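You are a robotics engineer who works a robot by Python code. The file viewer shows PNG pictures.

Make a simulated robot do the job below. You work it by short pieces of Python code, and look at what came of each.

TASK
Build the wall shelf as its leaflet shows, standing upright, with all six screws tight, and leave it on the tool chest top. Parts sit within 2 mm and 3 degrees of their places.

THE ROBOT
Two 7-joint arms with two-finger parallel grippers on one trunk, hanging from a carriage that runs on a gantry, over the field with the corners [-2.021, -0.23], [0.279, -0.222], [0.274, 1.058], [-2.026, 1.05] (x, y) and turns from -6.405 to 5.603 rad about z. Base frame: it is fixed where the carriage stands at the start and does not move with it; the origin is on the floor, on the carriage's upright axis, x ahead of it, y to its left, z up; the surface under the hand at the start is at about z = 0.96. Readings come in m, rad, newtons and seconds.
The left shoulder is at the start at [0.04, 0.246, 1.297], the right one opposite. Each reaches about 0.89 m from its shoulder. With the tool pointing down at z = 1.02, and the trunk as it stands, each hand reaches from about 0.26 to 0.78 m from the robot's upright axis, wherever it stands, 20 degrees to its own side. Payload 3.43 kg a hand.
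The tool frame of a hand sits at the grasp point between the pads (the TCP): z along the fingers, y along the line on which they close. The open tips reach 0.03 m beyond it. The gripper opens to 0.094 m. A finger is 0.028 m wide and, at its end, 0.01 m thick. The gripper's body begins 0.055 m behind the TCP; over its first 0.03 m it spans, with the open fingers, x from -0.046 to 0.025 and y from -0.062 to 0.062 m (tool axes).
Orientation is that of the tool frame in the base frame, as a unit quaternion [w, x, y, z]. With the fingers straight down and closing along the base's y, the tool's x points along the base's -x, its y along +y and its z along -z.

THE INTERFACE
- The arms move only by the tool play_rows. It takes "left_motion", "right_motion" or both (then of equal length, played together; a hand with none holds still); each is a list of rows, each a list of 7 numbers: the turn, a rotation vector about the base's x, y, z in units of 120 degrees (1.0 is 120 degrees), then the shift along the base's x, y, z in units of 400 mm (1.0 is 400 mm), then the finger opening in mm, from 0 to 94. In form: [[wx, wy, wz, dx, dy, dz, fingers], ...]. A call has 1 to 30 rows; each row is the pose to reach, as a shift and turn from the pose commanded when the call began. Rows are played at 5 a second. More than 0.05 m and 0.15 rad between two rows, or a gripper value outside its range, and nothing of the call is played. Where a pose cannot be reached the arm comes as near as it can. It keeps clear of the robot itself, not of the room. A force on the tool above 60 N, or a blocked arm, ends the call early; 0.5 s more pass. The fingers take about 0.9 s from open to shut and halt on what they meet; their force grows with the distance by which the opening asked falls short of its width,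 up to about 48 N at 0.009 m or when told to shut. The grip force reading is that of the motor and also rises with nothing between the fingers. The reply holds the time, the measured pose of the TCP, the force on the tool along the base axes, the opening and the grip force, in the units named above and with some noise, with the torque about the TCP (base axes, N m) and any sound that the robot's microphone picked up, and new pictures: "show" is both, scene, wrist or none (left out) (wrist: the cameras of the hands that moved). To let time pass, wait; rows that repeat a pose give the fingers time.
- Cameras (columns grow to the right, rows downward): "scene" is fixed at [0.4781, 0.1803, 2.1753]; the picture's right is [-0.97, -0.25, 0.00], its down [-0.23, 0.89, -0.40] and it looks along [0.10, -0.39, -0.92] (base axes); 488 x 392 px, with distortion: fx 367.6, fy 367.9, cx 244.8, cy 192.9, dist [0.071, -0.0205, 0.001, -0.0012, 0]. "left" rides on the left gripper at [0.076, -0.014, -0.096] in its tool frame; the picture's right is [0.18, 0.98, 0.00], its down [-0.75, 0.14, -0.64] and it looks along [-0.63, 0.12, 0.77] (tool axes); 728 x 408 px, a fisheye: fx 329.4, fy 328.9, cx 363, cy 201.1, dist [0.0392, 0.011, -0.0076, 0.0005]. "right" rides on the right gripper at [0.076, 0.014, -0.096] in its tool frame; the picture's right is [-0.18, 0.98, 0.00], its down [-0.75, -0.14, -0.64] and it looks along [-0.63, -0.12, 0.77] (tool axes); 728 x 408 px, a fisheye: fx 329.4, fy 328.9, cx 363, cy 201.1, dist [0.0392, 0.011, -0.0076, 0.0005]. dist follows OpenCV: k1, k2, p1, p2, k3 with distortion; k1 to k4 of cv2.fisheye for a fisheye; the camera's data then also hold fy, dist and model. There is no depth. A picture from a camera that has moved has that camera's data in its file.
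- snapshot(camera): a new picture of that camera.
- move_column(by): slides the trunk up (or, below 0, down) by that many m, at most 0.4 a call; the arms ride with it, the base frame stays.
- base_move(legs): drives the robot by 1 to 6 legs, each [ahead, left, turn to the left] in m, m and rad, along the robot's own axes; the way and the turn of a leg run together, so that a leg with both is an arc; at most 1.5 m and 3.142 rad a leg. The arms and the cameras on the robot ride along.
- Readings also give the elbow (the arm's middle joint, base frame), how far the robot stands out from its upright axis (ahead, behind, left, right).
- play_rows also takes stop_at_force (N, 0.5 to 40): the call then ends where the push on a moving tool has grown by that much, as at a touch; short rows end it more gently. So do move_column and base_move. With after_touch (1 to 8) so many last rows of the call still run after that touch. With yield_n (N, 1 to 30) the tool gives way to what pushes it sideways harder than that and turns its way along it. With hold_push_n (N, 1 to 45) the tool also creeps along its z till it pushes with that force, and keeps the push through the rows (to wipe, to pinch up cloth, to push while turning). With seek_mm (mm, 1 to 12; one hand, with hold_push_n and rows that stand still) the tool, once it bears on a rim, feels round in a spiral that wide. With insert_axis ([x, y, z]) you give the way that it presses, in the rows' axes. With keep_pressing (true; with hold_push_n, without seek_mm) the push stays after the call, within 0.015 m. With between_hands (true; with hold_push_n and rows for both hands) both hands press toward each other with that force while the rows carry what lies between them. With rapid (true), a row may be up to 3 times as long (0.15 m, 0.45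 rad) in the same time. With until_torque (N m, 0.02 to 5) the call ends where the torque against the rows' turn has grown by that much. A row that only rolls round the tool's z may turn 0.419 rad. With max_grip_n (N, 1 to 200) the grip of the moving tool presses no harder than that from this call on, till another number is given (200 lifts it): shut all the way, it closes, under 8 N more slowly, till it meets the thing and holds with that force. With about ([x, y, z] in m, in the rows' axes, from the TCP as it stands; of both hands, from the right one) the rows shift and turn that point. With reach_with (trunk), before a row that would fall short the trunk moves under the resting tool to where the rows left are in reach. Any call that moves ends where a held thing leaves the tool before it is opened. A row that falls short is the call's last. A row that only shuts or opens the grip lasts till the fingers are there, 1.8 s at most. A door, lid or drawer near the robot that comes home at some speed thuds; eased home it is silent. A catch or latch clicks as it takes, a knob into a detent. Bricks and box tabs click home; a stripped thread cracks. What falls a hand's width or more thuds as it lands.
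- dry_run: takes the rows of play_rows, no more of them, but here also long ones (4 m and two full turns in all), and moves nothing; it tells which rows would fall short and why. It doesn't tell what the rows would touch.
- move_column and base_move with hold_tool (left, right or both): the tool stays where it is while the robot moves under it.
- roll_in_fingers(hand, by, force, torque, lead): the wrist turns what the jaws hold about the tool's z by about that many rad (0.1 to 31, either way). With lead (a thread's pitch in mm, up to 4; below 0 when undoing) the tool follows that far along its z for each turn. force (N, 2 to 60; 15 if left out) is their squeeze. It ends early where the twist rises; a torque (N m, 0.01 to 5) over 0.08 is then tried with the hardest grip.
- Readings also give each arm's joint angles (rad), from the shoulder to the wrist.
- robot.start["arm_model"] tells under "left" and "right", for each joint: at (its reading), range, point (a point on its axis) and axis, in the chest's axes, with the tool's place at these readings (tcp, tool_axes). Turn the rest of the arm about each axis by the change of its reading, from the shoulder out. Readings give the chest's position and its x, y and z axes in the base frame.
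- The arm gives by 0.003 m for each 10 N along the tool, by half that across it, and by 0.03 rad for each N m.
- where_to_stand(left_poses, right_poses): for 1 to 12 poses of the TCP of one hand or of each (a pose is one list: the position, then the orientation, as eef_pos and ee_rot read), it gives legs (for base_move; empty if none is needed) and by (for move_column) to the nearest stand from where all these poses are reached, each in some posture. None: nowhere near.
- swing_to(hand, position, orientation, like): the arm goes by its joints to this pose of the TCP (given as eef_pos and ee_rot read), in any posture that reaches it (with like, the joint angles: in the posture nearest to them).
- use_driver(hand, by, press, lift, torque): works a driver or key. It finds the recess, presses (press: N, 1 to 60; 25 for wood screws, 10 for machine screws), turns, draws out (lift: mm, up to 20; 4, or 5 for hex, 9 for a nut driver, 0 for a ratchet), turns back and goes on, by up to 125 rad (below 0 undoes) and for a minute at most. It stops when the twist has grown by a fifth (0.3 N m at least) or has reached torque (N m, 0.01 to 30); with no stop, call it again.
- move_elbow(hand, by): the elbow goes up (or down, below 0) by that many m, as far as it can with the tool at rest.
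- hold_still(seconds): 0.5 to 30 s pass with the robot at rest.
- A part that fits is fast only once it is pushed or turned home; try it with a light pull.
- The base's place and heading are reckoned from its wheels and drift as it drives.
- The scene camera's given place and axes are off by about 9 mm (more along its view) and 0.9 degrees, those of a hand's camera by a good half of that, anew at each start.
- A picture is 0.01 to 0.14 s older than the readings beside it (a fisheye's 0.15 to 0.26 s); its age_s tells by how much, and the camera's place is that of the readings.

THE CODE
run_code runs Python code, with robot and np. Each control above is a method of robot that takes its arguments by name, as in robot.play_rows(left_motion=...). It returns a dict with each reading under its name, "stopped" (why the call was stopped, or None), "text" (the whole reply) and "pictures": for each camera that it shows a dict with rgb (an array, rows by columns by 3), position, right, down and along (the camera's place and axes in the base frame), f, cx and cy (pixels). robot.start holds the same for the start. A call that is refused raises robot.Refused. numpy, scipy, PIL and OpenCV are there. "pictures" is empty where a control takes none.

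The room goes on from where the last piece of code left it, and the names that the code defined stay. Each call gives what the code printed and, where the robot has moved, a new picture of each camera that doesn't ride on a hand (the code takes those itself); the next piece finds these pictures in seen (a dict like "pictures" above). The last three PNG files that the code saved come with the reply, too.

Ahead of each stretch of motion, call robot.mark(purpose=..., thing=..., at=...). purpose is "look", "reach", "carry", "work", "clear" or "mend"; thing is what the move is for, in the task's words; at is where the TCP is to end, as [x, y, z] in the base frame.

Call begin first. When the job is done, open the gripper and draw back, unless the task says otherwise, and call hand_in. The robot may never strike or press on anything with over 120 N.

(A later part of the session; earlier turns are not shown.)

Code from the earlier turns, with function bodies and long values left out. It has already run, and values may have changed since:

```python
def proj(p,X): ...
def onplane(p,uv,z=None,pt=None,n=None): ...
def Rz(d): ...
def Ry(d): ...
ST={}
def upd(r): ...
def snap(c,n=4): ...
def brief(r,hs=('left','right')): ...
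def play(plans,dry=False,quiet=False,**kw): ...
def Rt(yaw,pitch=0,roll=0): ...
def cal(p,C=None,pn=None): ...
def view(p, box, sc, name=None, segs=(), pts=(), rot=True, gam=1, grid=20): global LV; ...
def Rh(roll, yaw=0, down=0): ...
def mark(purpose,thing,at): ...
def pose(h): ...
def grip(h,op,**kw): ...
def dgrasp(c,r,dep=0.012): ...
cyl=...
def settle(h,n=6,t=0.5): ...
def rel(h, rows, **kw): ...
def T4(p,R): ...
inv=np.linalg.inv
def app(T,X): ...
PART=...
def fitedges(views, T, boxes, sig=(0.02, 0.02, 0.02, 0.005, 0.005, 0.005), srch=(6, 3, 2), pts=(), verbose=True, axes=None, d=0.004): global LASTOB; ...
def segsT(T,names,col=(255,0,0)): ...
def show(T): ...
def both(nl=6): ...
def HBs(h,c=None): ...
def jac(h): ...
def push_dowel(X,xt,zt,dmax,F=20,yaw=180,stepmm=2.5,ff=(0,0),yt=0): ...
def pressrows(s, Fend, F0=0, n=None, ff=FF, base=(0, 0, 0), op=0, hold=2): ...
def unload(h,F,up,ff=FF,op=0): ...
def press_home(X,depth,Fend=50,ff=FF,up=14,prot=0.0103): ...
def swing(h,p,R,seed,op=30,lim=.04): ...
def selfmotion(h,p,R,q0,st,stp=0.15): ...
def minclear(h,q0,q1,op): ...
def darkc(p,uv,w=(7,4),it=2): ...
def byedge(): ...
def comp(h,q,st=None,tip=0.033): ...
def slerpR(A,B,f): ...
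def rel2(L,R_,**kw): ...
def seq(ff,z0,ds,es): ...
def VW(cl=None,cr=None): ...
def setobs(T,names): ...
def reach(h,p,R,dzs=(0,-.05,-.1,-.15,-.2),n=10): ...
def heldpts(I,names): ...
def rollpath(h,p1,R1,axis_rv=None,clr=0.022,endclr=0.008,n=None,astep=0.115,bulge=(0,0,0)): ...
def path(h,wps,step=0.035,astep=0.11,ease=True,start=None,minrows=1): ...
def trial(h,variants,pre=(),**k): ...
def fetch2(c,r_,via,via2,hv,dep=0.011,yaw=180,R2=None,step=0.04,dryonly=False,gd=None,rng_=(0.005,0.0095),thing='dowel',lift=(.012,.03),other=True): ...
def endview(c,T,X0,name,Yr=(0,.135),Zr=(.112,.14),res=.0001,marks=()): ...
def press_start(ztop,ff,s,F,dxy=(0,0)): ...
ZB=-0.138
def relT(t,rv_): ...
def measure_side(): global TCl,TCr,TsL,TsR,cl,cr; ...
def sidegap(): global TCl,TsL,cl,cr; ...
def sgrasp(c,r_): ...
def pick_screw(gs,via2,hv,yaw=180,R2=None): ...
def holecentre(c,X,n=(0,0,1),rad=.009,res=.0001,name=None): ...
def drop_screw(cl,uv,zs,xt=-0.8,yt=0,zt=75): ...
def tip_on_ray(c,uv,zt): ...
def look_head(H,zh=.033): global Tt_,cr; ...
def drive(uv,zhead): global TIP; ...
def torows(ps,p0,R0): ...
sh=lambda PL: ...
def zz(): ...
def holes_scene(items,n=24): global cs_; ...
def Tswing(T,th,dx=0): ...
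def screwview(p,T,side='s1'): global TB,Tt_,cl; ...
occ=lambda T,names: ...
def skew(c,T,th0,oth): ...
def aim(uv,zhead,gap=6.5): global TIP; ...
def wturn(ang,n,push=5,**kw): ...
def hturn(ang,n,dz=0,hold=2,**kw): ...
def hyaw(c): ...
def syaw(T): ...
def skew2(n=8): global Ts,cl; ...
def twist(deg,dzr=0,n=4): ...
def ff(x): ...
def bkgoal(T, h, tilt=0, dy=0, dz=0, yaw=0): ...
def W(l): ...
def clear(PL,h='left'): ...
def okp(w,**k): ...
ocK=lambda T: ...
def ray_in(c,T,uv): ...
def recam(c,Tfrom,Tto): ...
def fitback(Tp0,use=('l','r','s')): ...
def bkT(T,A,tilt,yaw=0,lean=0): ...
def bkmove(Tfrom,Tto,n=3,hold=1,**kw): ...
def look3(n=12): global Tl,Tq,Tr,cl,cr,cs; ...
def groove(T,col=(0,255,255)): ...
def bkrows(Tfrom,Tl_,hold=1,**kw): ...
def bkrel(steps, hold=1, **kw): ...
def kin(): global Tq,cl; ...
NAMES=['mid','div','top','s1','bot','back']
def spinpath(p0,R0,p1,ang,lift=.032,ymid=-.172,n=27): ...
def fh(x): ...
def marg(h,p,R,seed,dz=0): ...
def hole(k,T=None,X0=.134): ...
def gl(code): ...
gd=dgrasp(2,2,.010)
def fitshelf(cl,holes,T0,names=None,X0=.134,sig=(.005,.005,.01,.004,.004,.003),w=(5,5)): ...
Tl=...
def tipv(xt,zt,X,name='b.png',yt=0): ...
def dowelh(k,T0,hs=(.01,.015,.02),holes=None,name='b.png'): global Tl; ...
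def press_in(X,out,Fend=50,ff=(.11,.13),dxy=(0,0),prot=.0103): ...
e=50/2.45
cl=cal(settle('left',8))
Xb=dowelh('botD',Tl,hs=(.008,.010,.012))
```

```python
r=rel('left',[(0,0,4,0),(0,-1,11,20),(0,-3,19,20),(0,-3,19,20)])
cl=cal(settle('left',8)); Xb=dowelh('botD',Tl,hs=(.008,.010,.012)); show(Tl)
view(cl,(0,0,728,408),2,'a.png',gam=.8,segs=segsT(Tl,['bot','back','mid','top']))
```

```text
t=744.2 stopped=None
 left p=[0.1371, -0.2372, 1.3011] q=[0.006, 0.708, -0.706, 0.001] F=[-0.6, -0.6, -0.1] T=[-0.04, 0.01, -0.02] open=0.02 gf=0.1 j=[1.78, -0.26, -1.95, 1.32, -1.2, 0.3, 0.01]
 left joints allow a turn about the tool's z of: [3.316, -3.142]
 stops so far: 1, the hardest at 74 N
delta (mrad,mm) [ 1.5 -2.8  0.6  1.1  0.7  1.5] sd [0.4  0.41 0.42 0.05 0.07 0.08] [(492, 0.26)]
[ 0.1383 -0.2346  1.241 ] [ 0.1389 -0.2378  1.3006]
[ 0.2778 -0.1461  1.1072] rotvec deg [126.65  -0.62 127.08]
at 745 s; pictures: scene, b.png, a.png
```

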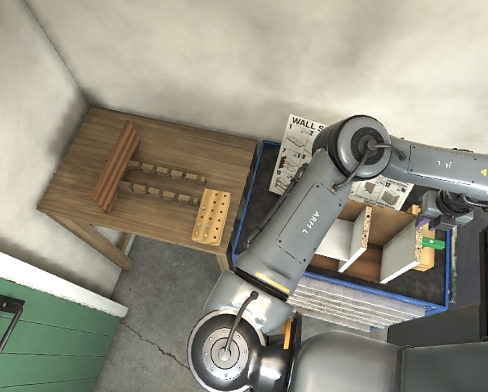

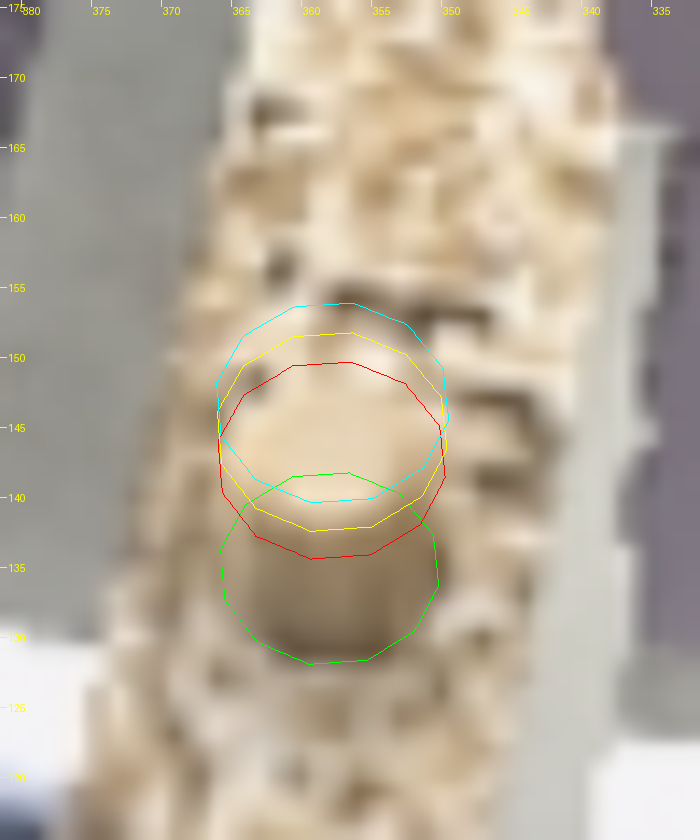

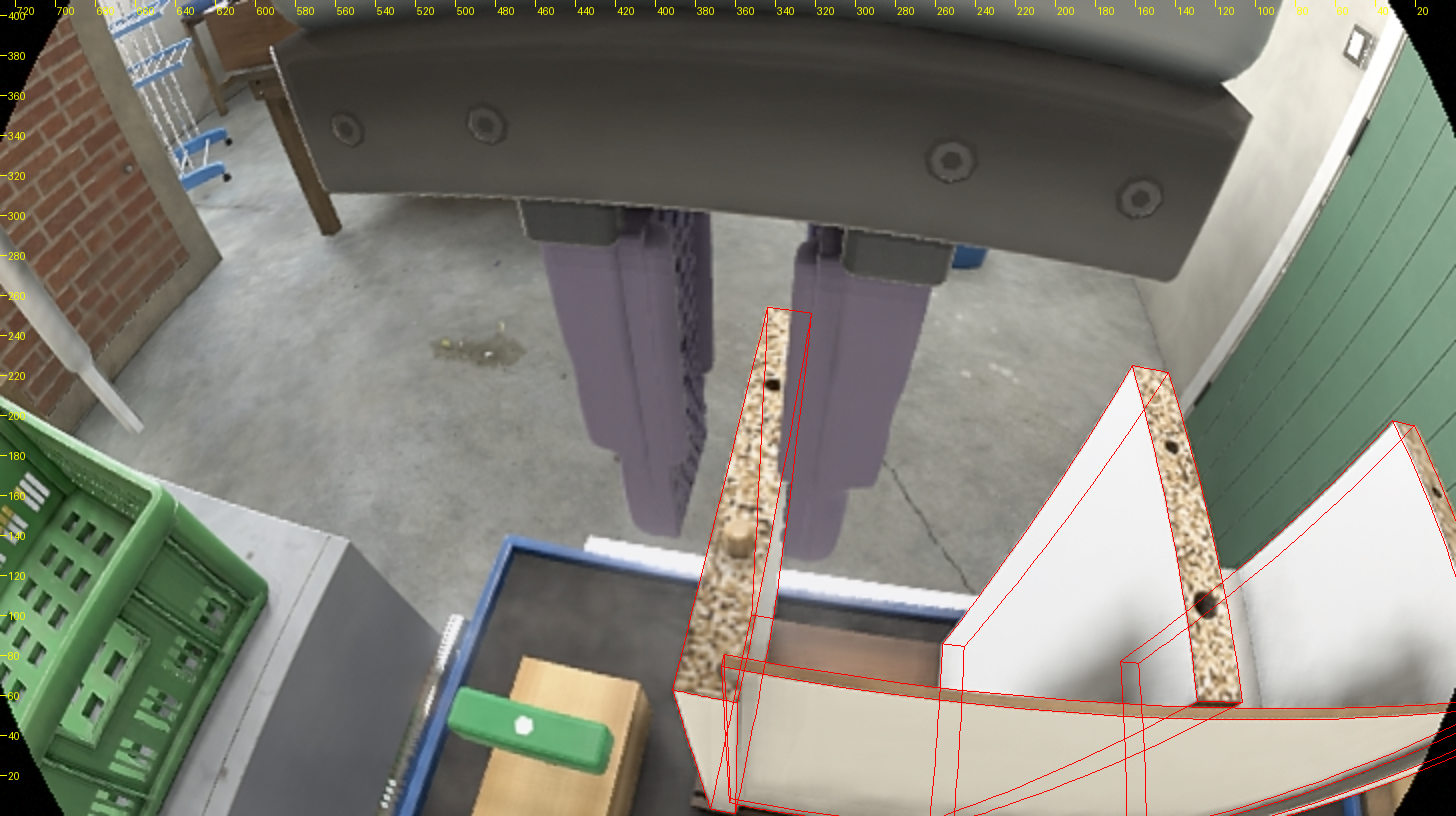

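```python
Tn=T4(Tl[:3,3],Rz(180-0.3)@Ry(-90)); setobs(Tn,NAMES)
def getdowel(c,r_,k):
    global cl,gd
    p0,R0=pose('left'); gd=dgrasp(c,r_,.0085)+[-.0008,.001,0]
    via=[(p0+[.03,-.004,.018],Rt(90),20)]+([(np.array([.40,-.26,1.325]),Rt(90),20)] if p0[0]<.35 else [])+[(np.array([.57,-.25,1.26]),Rt(90),20),(gd+[-.008,-.004,.08],Rt(90),20)]
    hv=hole(k)+[0,0,.049+.012+.001]
    via2=[(gd+[-.02,-.008,.09],Rt(90)),(np.array([.57,-.25,1.28]),Rt(90))]+([(np.array([.42,-.25,1.33]),Rt(90))] if hv[0]<.35 else [])+[(hv+[.05,-.003,.018],Rt(90))]
    p=fetch2(c,r_,via,via2,hv,yaw=90,gd=gd)
    cl=cal(p); print(ST['left_opening'],pose('left')[0])
    view(cl,(0,0,728,408),2,'a.png',gam=.8,segs=segsT(Tn,['bot','back','mid','top']))
getdowel(2,0,'midD'); tipv(0,.049,hole('midD'))
```

```text
rows 43 close: {}
dry(43 rows): every row is in reach
t=750.3 stopped=None
 left p=[0.7409, -0.1452, 1.0375] q=[-0.001, 0.707, -0.707, 0.001] F=[0.8, -0.7, -0.7] T=[0.0, -0.01, 0.0] open=0.0061 gf=47.9 j=[1.24, 1.15, -2.16, 1.57, -0.68, -0.13, -1.18]
 left_mean force: [0.11, -0.42, -0.04]
 right_mean force: [-0.01, 0.2, -3.09]
 left joints allow a turn about the tool's z of: [1.92, -4.363]
 stops so far: 1, the hardest at 74 N
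grasp err [-0.0339  1.6455 -1.2888]
t=754.6 stopped=None
 left p=[0.2678, -0.2374, 1.3051] q=[0.003, 0.707, -0.707, -0.001] F=[0.5, -1.2, 0.2] T=[-0.03, 0.02, 0.01] open=0.0061 gf=47.9 j=[1.8, 0.14, -1.93, 1.71, -1.22, 0.18, -0.01]
 left joints allow a turn about the tool's z of: [3.316, -2.967]
 stops so far: 1, the hardest at 74 N
0.0061 [ 0.2695 -0.2372  1.3052]
at 755 s; pictures: scene, a.png, b.png
```

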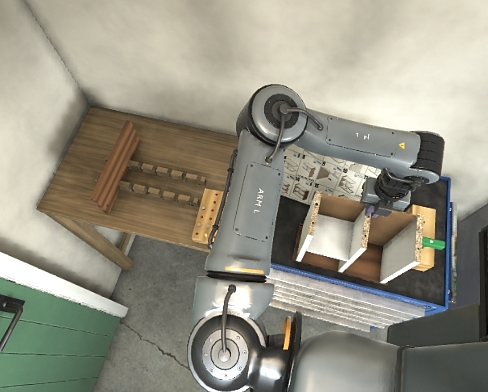

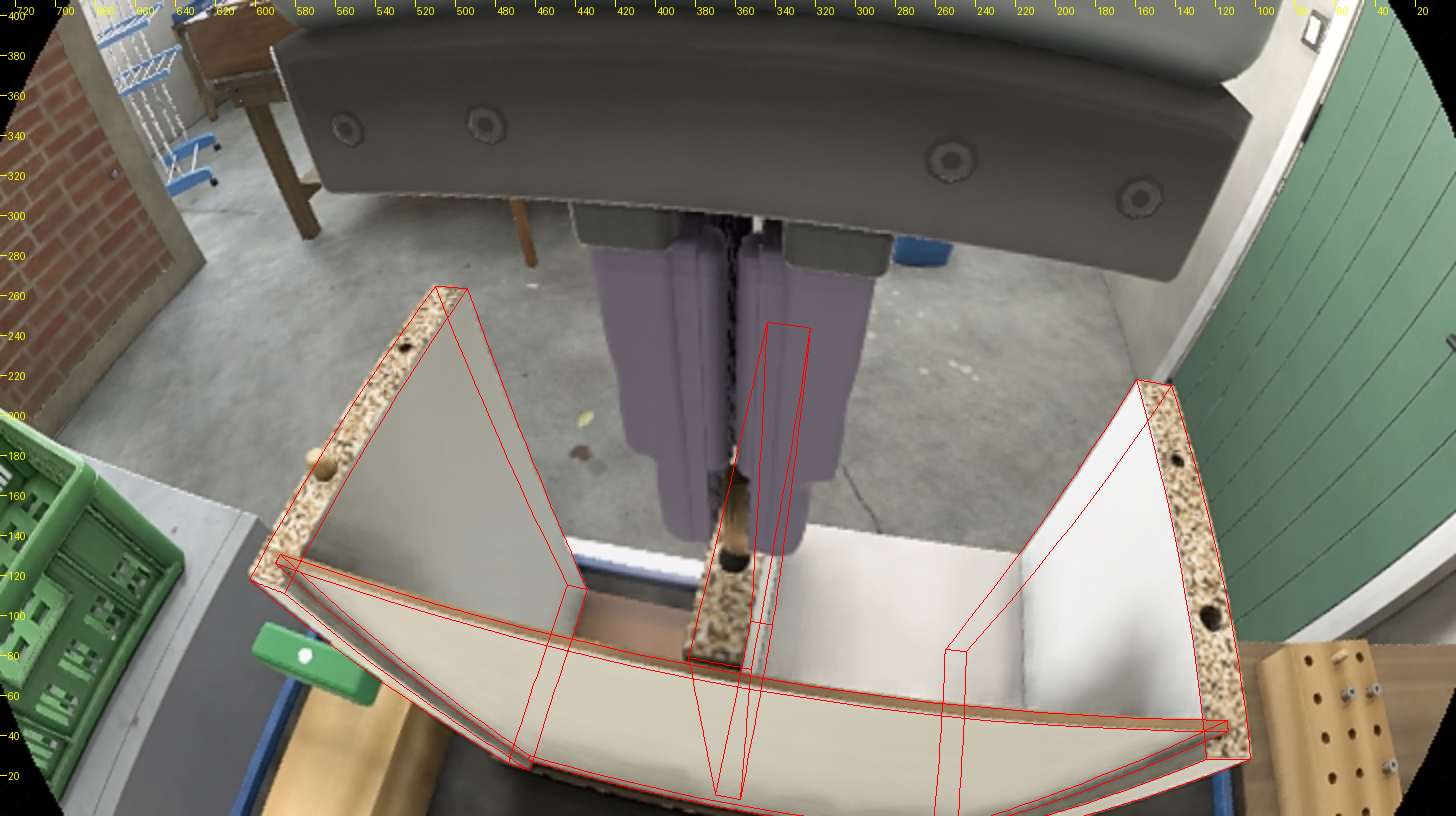

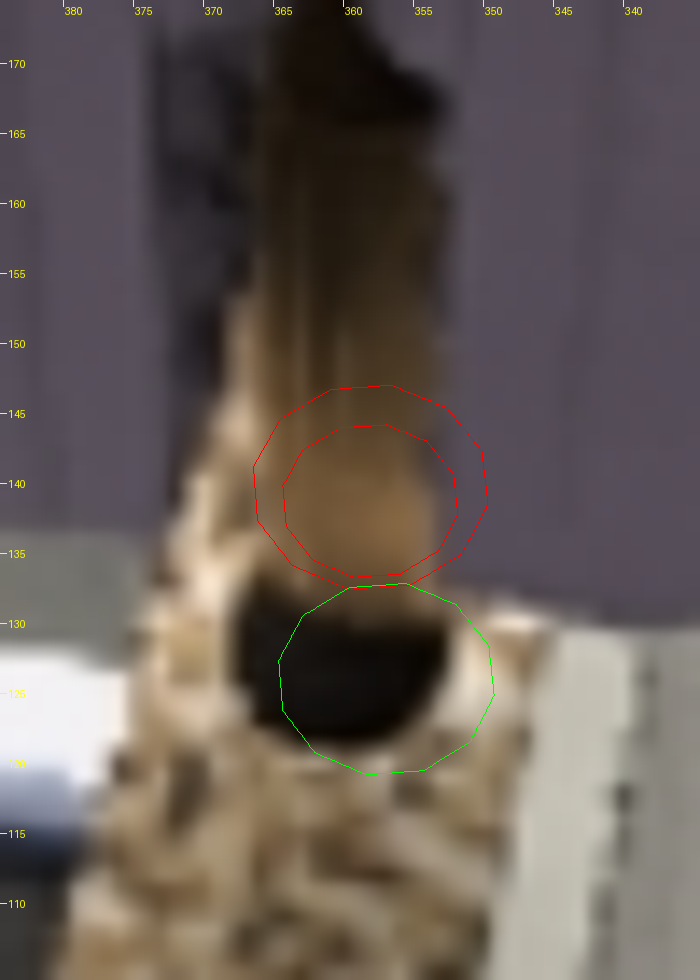

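```python
def ray_hole(k,uv):
    global Tl
    Tl=fitshelf(cl,{k:uv},Tn); X_=onplane(cl,np.array([uv],float),z=hole(k,Tl)[2])[0]; print(X_,hole(k,Tl)); return X_
Xm=ray_hole('midD',(360.3,128.2))
print({k:np.round(app(inv(Tl),onplane(cl,darkc(cl,proj(cl,hole(k,Tl))[0],w=(5,5),it=4)[None],z=hole(k,Tl)[2]))[0][1:]*1000,1).tolist() for k in ('topD','topS','botS')})
tipv(.0012,.0498,Xm)
r=push_dowel(Xm,.0012,.0498,9,F=20,yaw=90,ff=(.08,.1))
```

```text
delta (mrad,mm) [-3.7 -3.4 -6.5  0.7 -0.7  0.2] sd [0.32 0.51 0.25 0.07 0.04 0.09] [(655, 0.34)]
pts [[-0.0, -0.1]]
[ 0.2679 -0.2359  1.2418] [ 0.268  -0.236   1.2418]
{'topD': [89.9, 126.8], 'topS': [35.0, 127.3], 'botS': [35.1, -138.4]}
t=758.3 stopped=stopped in row 11 (left hand): the force on the tool changed by as much as was asked; the commanded pose now lies on the row's line, as far along as the tool got
 left p=[0.2665, -0.2356, 1.2771] q=[0.0, 0.707, -0.707, 0.003] F=[0.5, -2.6, -0.8] T=[-0.05, 0.03, 0.03] open=0.0061 gf=47.7 j=[1.76, 0.11, -1.97, 1.69, -1.18, 0.14, -0.01]
 left joints allow a turn about the tool's z of: [3.316, -2.967]
 stops so far: 1, the hardest at 74 N
 stopped in row 11 (left hand): the force on the tool changed by as much as was asked; the commanded pose now lies on the row's line, as far along as the tool got
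offset from nominal touch (mm): cam [ -0.0329  -0.2706 -13.7041] read [ -1.4429  -0.8785 -14.5414]
at 758 s; pictures: scene, b.png
```

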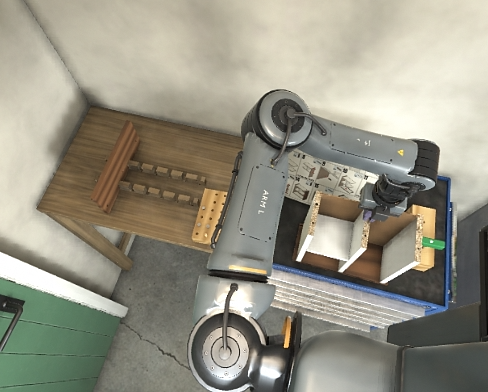

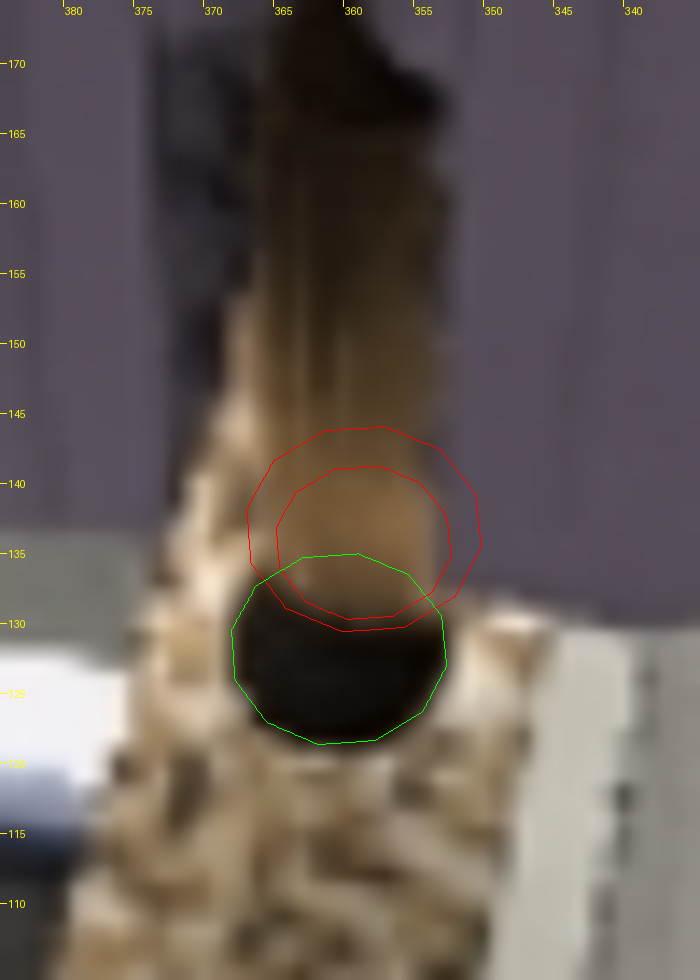

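```python
r=rel('left',[(0,0,0,18),(0,0,0,18),(0,0,10,18),(0,0,20,18),(0,0,23,18)])
cl=cal(settle('left',8)); Xm=dowelh('midD',Tl)
```

```text
t=760.2 stopped=None
 left p=[0.2666, -0.2348, 1.3017] q=[-0.002, 0.708, -0.706, -0.001] F=[0.8, -0.1, 0.0] T=[0.01, 0.0, 0.03] open=0.0182 gf=0.1 j=[1.8, 0.12, -1.93, 1.7, -1.21, 0.18, -0.0]
 left joints allow a turn about the tool's z of: [3.316, -2.967]
 stops so far: 1, the hardest at 74 N
delta (mrad,mm) [ 1.1 -0.5  1.3  0.7  0.2 -0.2] sd [0.35 0.55 0.3  0.05 0.05 0.06] [(713, 0.41)]
[ 0.2686 -0.2359  1.2416] [ 0.2674 -0.2348  1.3011]
at 761 s; pictures: scene, b.png
```

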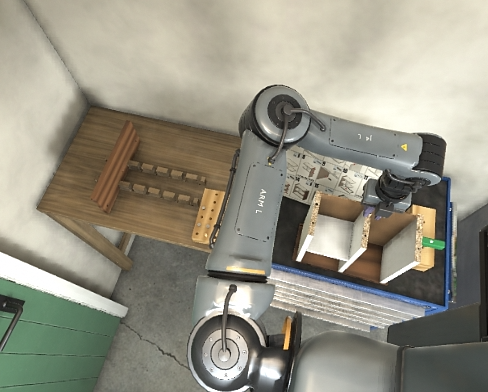

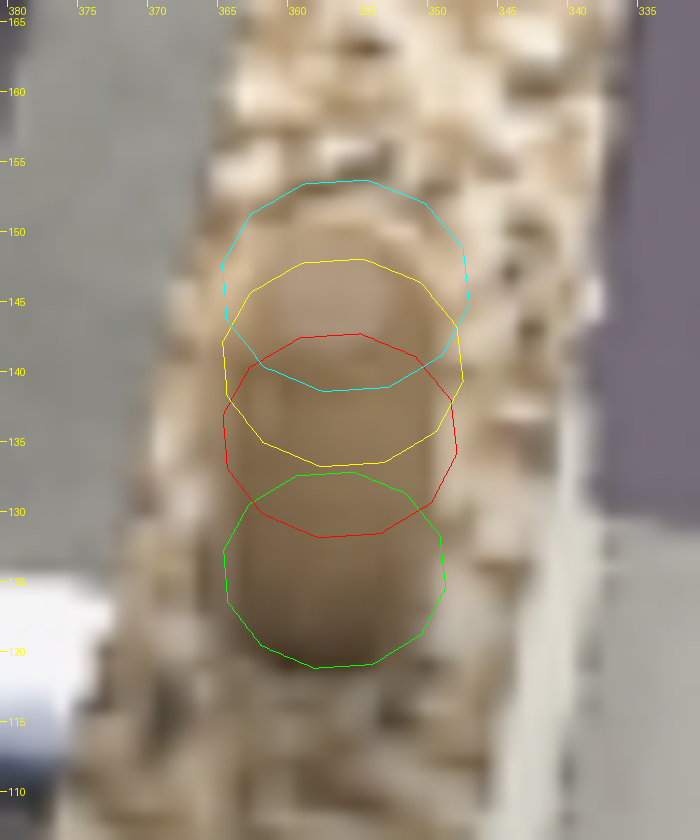

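```python
def press_in2(X,out,Fend=47,ff=(.10,.11),dxy=(0,0),prot=.0103):
    dz=(X[2]+out+.033-pose('left')[0][2])*1000; a,b=dxy
    R_=pressrows((out-prot)*1000+1.0,Fend,22,base=(a,b,dz),ff=ff,hold=2); l=R_[-1]; e=Fend/2.45
    rows=[(0,0,0,0),(a*.5,b*.5,min(0,dz+5),0),(a,b,dz+2,0)]+R_+[(l[0]-ff[0]*e*.4,l[1]-ff[1]*e*.4,l[2]+e*.4,0),(a,b,l[2]+e,0),(a,b,l[2]+e+9,20),(a,b,l[2]+e+17,20),(a,b,l[2]+e+17,20)]
    mark('work','dowel',X+[0,0,.043]); return rel('left',rows)
r=press_in2(Xm,.0196,dxy=(1,-1))
cl=cal(settle('left',8)); Xm=dowelh('midD',Tl,hs=(.008,.010,.012))
```

```text
t=764.6 stopped=None
 left p=[0.2679, -0.2348, 1.302] q=[-0.002, 0.708, -0.707, 0.002] F=[0.8, 0.1, -0.1] T=[-0.02, -0.01, 0.0] open=0.0201 gf=0.1 j=[1.79, 0.13, -1.93, 1.71, -1.22, 0.17, -0.01]
 left joints allow a turn about the tool's z of: [3.316, -2.967]
 stops so far: 1, the hardest at 74 N
delta (mrad,mm) [ 1.3  0.5 -1.7 -0.7 -0.5  1.1] sd [0.33 0.5  0.29 0.05 0.05 0.06] [(718, 0.4)]
[ 0.2679 -0.2367  1.2426] [ 0.268  -0.2361  1.3018]
at 765 s; pictures: scene, b.png
```

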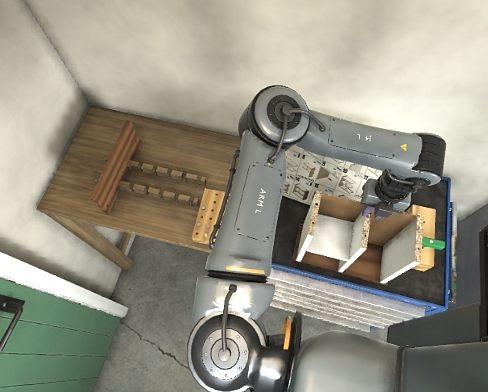

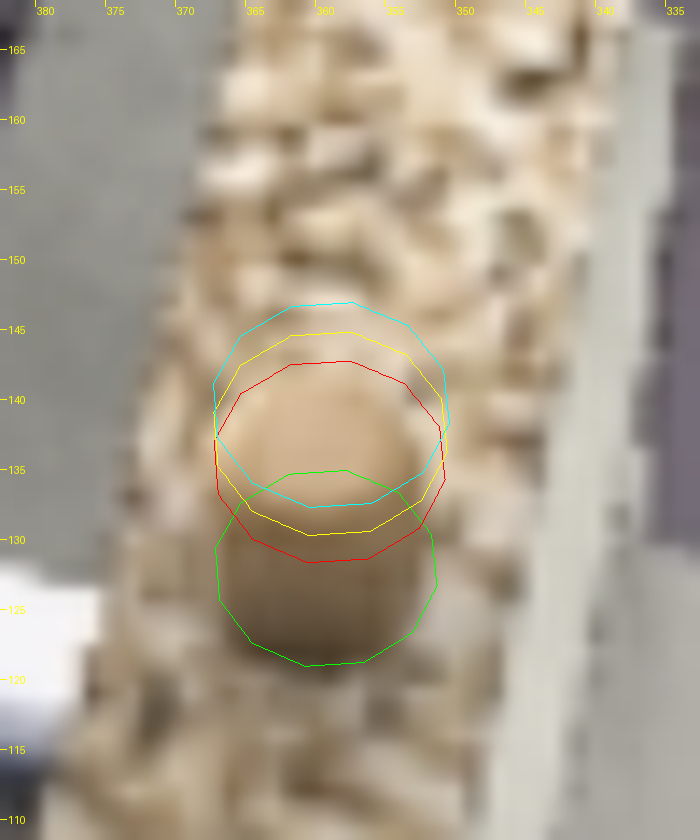

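```python
Tn=T4(Tl[:3,3],Rz(180-0.5)@Ry(-90)); setobs(Tn,NAMES)
getdowel(1,0,'topD'); tipv(0,.049,hole('topD'))
```

```text
rows 35 close: {}
dry(35 rows): every row is in reach
t=769.8 stopped=None
 left p=[0.7119, -0.1482, 1.0383] q=[0.0, 0.707, -0.707, -0.003] F=[0.7, -0.2, -0.6] T=[0.02, 0.02, 0.0] open=0.006 gf=48.2 j=[1.25, 1.12, -2.17, 1.61, -0.7, -0.16, -1.12]
 left_mean force: [0.1, -0.16, -0.17]
 right_mean force: [0.08, -0.02, -3.05]
 left joints allow a turn about the tool's z of: [1.92, -4.363]
 stops so far: 1, the hardest at 74 N
grasp err [ 1.1881  0.2735 -0.3453]
t=773.3 stopped=None
 left p=[0.4005, -0.2373, 1.3047] q=[0.0, 0.708, -0.706, 0.002] F=[-0.6, 0.0, -0.8] T=[0.01, 0.02, -0.04] open=0.006 gf=47.8 j=[1.82, 0.5, -1.97, 1.93, -1.24, 0.11, -0.17]
 left joints allow a turn about the tool's z of: [2.967, -3.142]
 stops so far: 1, the hardest at 74 N
0.006 [ 0.4025 -0.2382  1.3042]
at 774 s; pictures: scene, a.png, b.png
```

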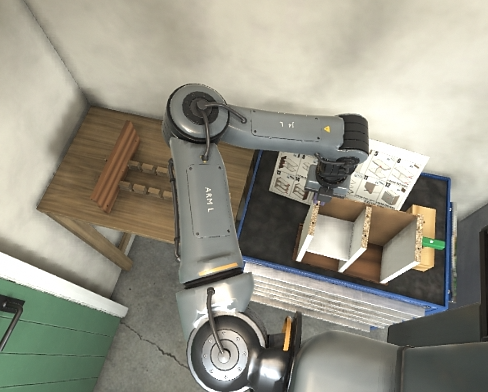

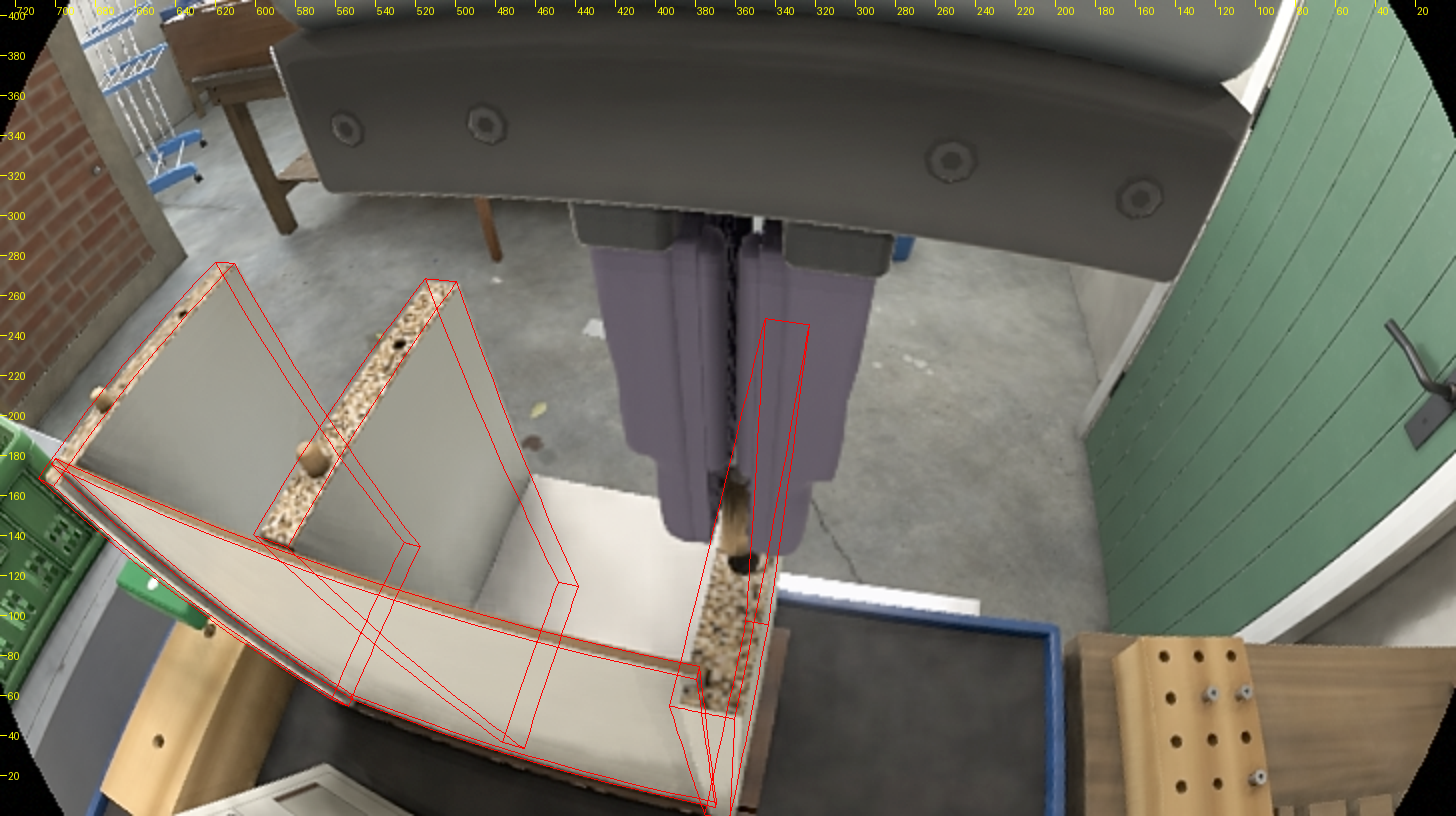

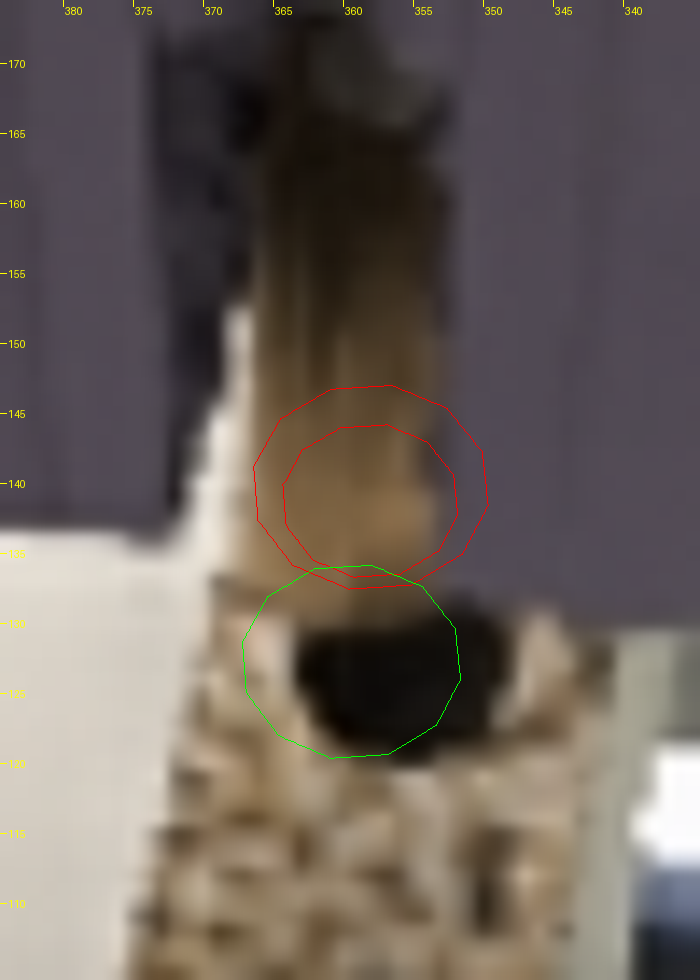

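```python
Xt=ray_hole('topD',(356.0,126.7))
r=push_dowel(Xt,.0008,.0507,9,F=20,yaw=90,ff=(.08,.1))
if pose('left')[0][2]<Xt[2]+.0507-.007:
    r=rel('left',[(0,0,0,18),(0,0,0,18),(0,0,10,18),(0,0,20,18),(0,0,23,18)])
    cl=cal(settle('left',8)); Xt2=dowelh('topD',Tl)
```

```text
delta (mrad,mm) [-1.6 -3.2 -1.5  0.5  0.6 -0.5] sd [0.31 0.33 0.3  0.05 0.05 0.08] [(804, 0.35)]
pts [[-0.2, 1.2]]
[ 0.4039 -0.238   1.2425] [ 0.4039 -0.2373  1.2425]
t=776.5 stopped=None
 left p=[0.4013, -0.2381, 1.2796] q=[-0.003, -0.707, 0.707, 0.0] F=[-2.4, -1.5, -2.2] T=[-0.01, -0.08, 0.01] open=0.006 gf=47.5 j=[1.77, 0.5, -1.99, 1.92, -1.2, 0.05, -0.19]
 left joints allow a turn about the tool's z of: [2.967, -3.142]
 stops so far: 1, the hardest at 74 N
offset from nominal touch (mm): cam [ -0.1208  -0.7382 -14.8152] read [ -2.6188  -0.8995 -13.562 ]
t=779.2 stopped=None
 left p=[0.4036, -0.2365, 1.2987] q=[-0.003, -0.706, 0.708, 0.0] F=[-0.4, 0.2, 0.2] T=[0.03, -0.01, 0.03] open=0.0182 gf=0.0 j=[1.8, 0.51, -1.97, 1.93, -1.23, 0.08, -0.18]
 left joints allow a turn about the tool's z of: [2.967, -3.142]
 stops so far: 1, the hardest at 74 N
delta (mrad,mm) [ 0.4  1.2 -0.1 -0.8  0.9  1. ] sd [0.29 0.29 0.28 0.04 0.05 0.08] [(819, 0.31)]
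[ 0.4033 -0.2365  1.2433] [ 0.4042 -0.2357  1.2987]
at 780 s; pictures: scene, b.png
```

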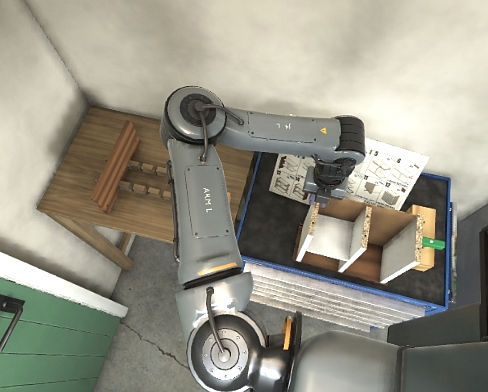

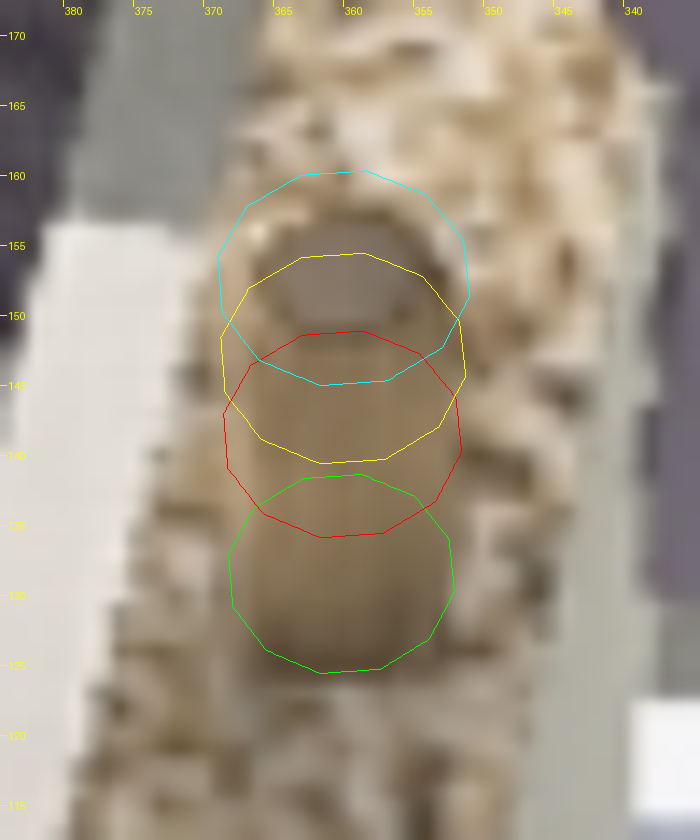

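```python
r=press_in2(Xt2-[0,0,.0004],.020,dxy=(-1,-1))
cl=cal(settle('left',10)); Xt2=dowelh('topD',Tl,hs=(.008,.010,.012)); show(Tl)
view(cl,(0,0,728,408),2,'a.png',gam=.8,segs=segsT(Tl,['bot','back','mid','top']))
for n_ in ('top','mid','bot'):
    T_=fitedges([(cl,occ(Tl,[k for k in NAMES if k!=n_]))],Tl,[PART[n_]],sig=(.01,.01,.01,.003,.003,.0003),srch=(3,2,2),verbose=False); Z_={'top':.126,'mid':-.0075,'bot':ZB}[n_]
    print(n_,[np.round((app(inv(Tl)@T_,[.134,Y_,Z_])[0]-[.134,Y_,Z_])*1000,1).tolist() for Y_ in (.035,.0905)])
```

```text
t=783.8 stopped=None
 left p=[0.4012, -0.2352, 1.3022] q=[0.001, -0.706, 0.708, 0.002] F=[0.1, -0.1, -0.7] T=[-0.02, -0.02, 0.01] open=0.02 gf=0.0 j=[1.8, 0.51, -1.95, 1.93, -1.25, 0.1, -0.19]
 left joints allow a turn about the tool's z of: [2.967, -3.142]
 stops so far: 1, the hardest at 74 N
delta (mrad,mm) [-1.8 -0.4 -1.5 -0.7 -0.9 -0.4] sd [0.3  0.29 0.28 0.04 0.05 0.08] [(812, 0.29)]
[ 0.4025 -0.2373  1.243 ] [ 0.4023 -0.2367  1.3025]
[ 0.2779 -0.1458  1.1084] rotvec deg [126.7   -0.56 127.  ]
top [[-2.6, -0.8, 0.1], [-2.7, -0.8, -0.1]]
mid [[-1.6, -0.3, -2.4], [-1.2, -0.3, -2.1]]
bot [[-1.7, -0.7, -3.2], [-1.6, -0.7, -2.6]]
at 784 s; pictures: scene, b.png, a.png
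```

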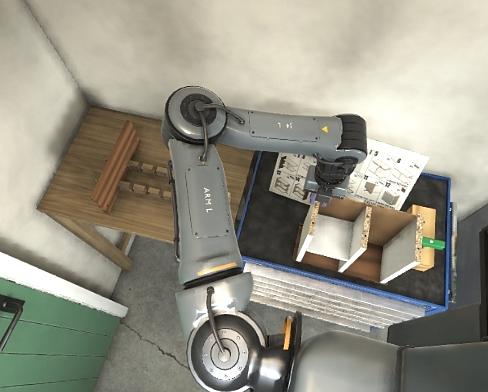

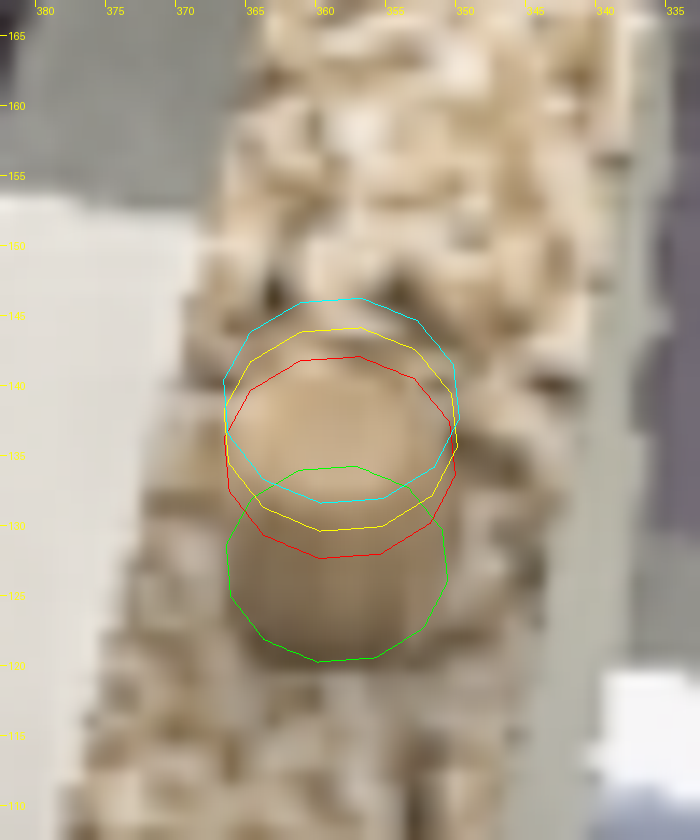

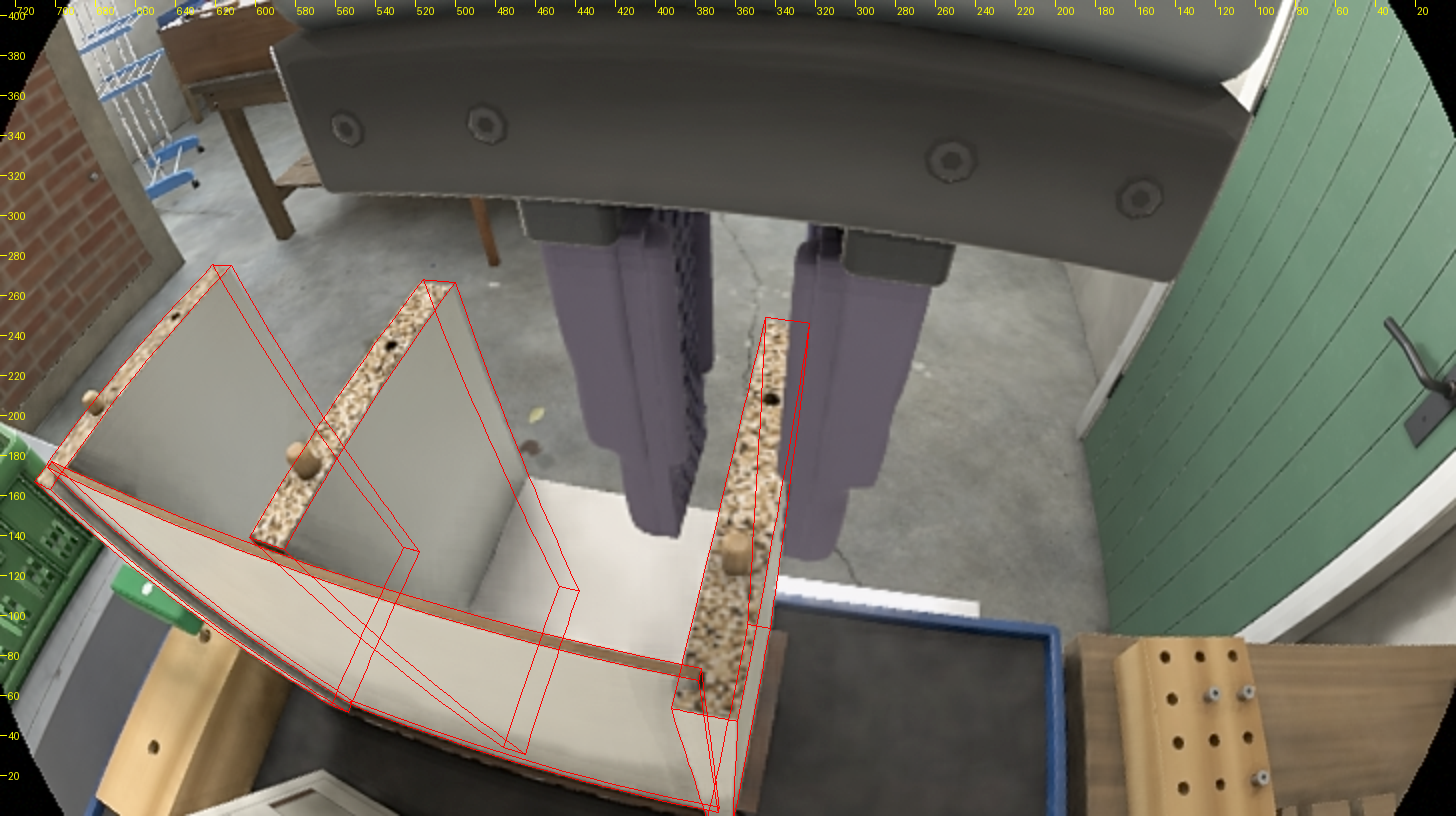

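```python
Tn=T4([0.2772,-0.1462,1.1070],Rz(180-0.5)@Ry(-90)); setobs(Tn,NAMES)
sR=[-0.2,1.2,0.1,0.6,0,1.0,1.1]; sS=[0.7,1.2,-1.0,1.7,-0.8,0.3,1.5]
def best(h,p,R,dz,seeds):
    o_=[marg(h,p,R,s_,dz) for s_ in seeds]; o_=[a for a in o_ if a]; return max(o_) if o_ else None
for th,Yg in ((90,.07),(80,.09),(70,.10),(60,.105)):
    pr_=[1.076,-.154-.02,.9645+Yg]
    print('theta',th)
    for dz in (-.1,-.15,-.2,-.25): print('   rack',dz,best('left',pr_,Rh(0,0,90-th),dz,[sR,[0.3,1.3,-.8,.7,0,.8,1.3]]))
    for dz in (0,-.1): print('   shelf',dz,best('left',[.277+.146+.055-.02,-.146-Yg,1.262],Rh(90,-90-(90-th),0),dz,[sS,[0.3,1.4,-.8,1.5,.5,-1,1],[1,1.2,-1.5,1.5,-.5,-1,2],[0,1.2,0,1.5,-.5,-1,0]]))
for roll in (90,-90):
    for dz in (0,-.1): print('front',roll,dz,best('left',[.277+.03,-.146-.04,1.26],Rh(roll),dz,[[-.4,0,-.7,1.7,.65,.3,1.44*roll/90]]))
```

```text
theta 90
   rack -0.1 None
   rack -0.15 None
   rack -0.2 (0.6, [-0.19, 0.99, 0.19, 0.64, -0.06, 1.05, 0.95])
   rack -0.25 (0.76, [-0.39, 0.98, 0.51, 0.86, -0.3, 0.91, 0.82])
   shelf 0 (0.9, [0.49, 1.03, -0.98, 1.61, -0.57, 1.0, 2.09])
   shelf -0.1 (0.67, [0.36, 1.11, -0.63, 1.85, -0.64, 0.91, 2.29])
theta 80
   rack -0.1 None
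   rack -0.15 (0.61, [-0.21, 1.04, 0.07, 0.65, -0.08, 0.94, 0.97])
   rack -0.2 (0.74, [-0.41, 1.03, 0.45, 0.86, -0.35, 0.81, 0.81])
   rack -0.25 (0.67, [-0.48, 1.0, 0.72, 0.98, -0.61, 0.68, 0.7])
   shelf 0 (0.8, [0.86, 0.95, -1.37, 1.42, -0.62, 1.2, 2.03])
   shelf -0.1 (0.77, [0.79, 1.07, -1.07, 1.66, -0.7, 1.12, 2.21])
theta 70
   rack -0.1 (0.53, [-0.09, 1.08, -0.21, 0.57, -0.04, 0.89, 1.05])
   rack -0.15 (0.76, [-0.39, 1.11, 0.23, 0.82, -0.27, 0.75, 0.92])
   rack -0.2 (0.66, [-0.39, 1.44, -0.62, 0.87, 0.8, 0.54, 1.92])
   rack -0.25 (0.64, [-0.51, 1.05, 0.82, 1.03, -0.8, 0.49, 0.67])
   shelf 0 (0.59, [1.13, 0.83, -1.72, 1.26, -0.61, 1.42, 1.97])
   shelf -0.1 (0.68, [1.17, 0.98, -1.52, 1.51, -0.68, 1.33, 2.14])
theta 60
   rack -0.1 (0.71, [-0.22, 1.2, -0.22, 0.74, -0.08, 0.72, 1.15])
   rack -0.15 (0.85, [-0.27, 1.43, -0.67, 0.88, 0.51, 0.59, 1.75])
   rack -0.2 (0.79, [0.2, 1.6, -1.3, 1.0, 0.68, 0.5, 1.94])
   rack -0.25 (0.83, [0.59, 1.73, -1.55, 1.15, 0.51, 0.53, 1.84])
   shelf 0 (0.39, [1.28, 0.7, -2.01, 1.15, -0.37, 1.61, 2.1])
   shelf -0.1 (0.46, [1.42, 0.85, -1.88, 1.38, -0.6, 1.54, 2.11])
front 90 0 (0.51, [-0.37, 0.1, -0.88, 1.98, 0.83, 0.11, 1.36])
front 90 -0.1 (0.27, [-0.3, 0.1, -1.0, 2.24, 0.96, -0.08, 1.11])
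front -90 0 (0.53, [-0.34, 0.13, -0.92, 1.97, 0.89, 0.09, -1.76])
front -90 -0.1 (0.27, [-0.32, 0.08, -0.98, 2.24, 0.93, -0.07, -2.04])
at 784 s; pictures: none, as the robot has not moved
```

```python
p0,R0=pose('left'); RS=Rh(0,0,20); gS=np.array([1.077,-.182,1.050]); preS=gS+RS@np.array([0,0,-.083]); DZ2=.135; print(preS)
print(best('left',gS,RS,-DZ2,[sR]),best('left',preS,RS,-DZ2,[sR]))
w0=[(p0+[.035,-.004,.018],Rt(95),24)]; end=[(preS+[0,0,DZ2],RS,38)]
V={'a':w0+[(np.array([.62,-.25,1.30]),Rt(160,10),30),(np.array([.85,-.21,1.26]),Rt(225,38),36),(np.array([1.02,-.14,1.23]),Rt(262,63),38)]+end,
   'b':w0+[(np.array([.62,-.27,1.28]),Rt(160,20),30),(np.array([.85,-.23,1.24]),Rt(220,50),36),(np.array([1.02,-.15,1.22]),Rt(260,68),38)]+end}
PL=trial('left',V,step=.045,astep=.13)
```

```text
[ 1.077  -0.104   1.0784]
(0.63, [-0.18, 1.11, -0.1, 0.67, -0.08, 0.83, 1.05]) (0.59, [-0.56, 1.0, 0.61, 0.85, -0.61, 0.76, 0.61])
a dry(28 rows): every row is in reach
rows 28 close: {}
at 784 s; pictures: scene
```

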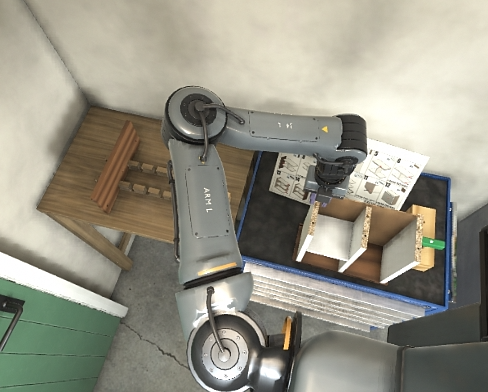

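```python
mark('reach','right side',gS)
r=play({'left':PL})
r=upd(robot.move_column(by=-DZ2)); brief(r); print(r['chest position'])
cl=cal(settle('left',8)); cs=cal(snap('scene',20))
# right side in the rack: shelf X=-x (outer face), Y=+z, Z=+y
RS2=np.array([[-1,0,0],[0,0,1],[0,1,0.]]); print(np.linalg.det(RS2))
Ts2=T4(np.array([1.077,-.306,.9645])-RS2@np.array([.1415,0,-.006]),RS2)
view(cl,(180,0,560,320),3,'a.png',gam=.8,segs=segsT(Ts2,['s2']))
view(cs,(70,105,160,225),8,'b.png',gam=.8,rot=False,segs=segsT(Ts2,['s2']),pts=[app(Ts2,[.149,.035,z])[0] for z in (.126,-.0075,ZB)])
```

```text
t=790.7 stopped=None
 left p=[1.0769, -0.1045, 1.2145] q=[0.406, 0.576, 0.582, -0.406] F=[0.2, 1.1, 0.4] T=[0.0, 0.0, -0.03] open=0.0379 gf=0.1 j=[2.51, 2.13, -2.58, 0.9, -0.45, 0.78, 0.76]
 left joints allow a turn about the tool's z of: [3.665, -2.967]
 stops so far: 1, the hardest at 74 N
t=793.0 stopped=None
 left p=[1.0782, -0.1043, 1.0801] q=[0.405, 0.576, 0.582, -0.406] F=[-0.9, 0.1, 0.5] T=[-0.02, 0.03, -0.04] open=0.0379 gf=0.0 j=[2.52, 2.13, -2.57, 0.89, -0.48, 0.78, 0.73]
 right p=[-0.0015, -0.2691, 1.3337] q=[0.006, 0.001, 1.0, 0.001] F=[0.7, 0.3, -2.5] T=[0.0, -0.01, -0.01] open=0.0462 gf=45.9 j=[2.44, 0.71, -2.34, 1.91, -1.23, 0.55, 1.06]
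 stops so far: 1, the hardest at 74 N
[0.268, 0.1997, 1.4626]
1.0
at 793 s; pictures: scene, a.png, b.png
```

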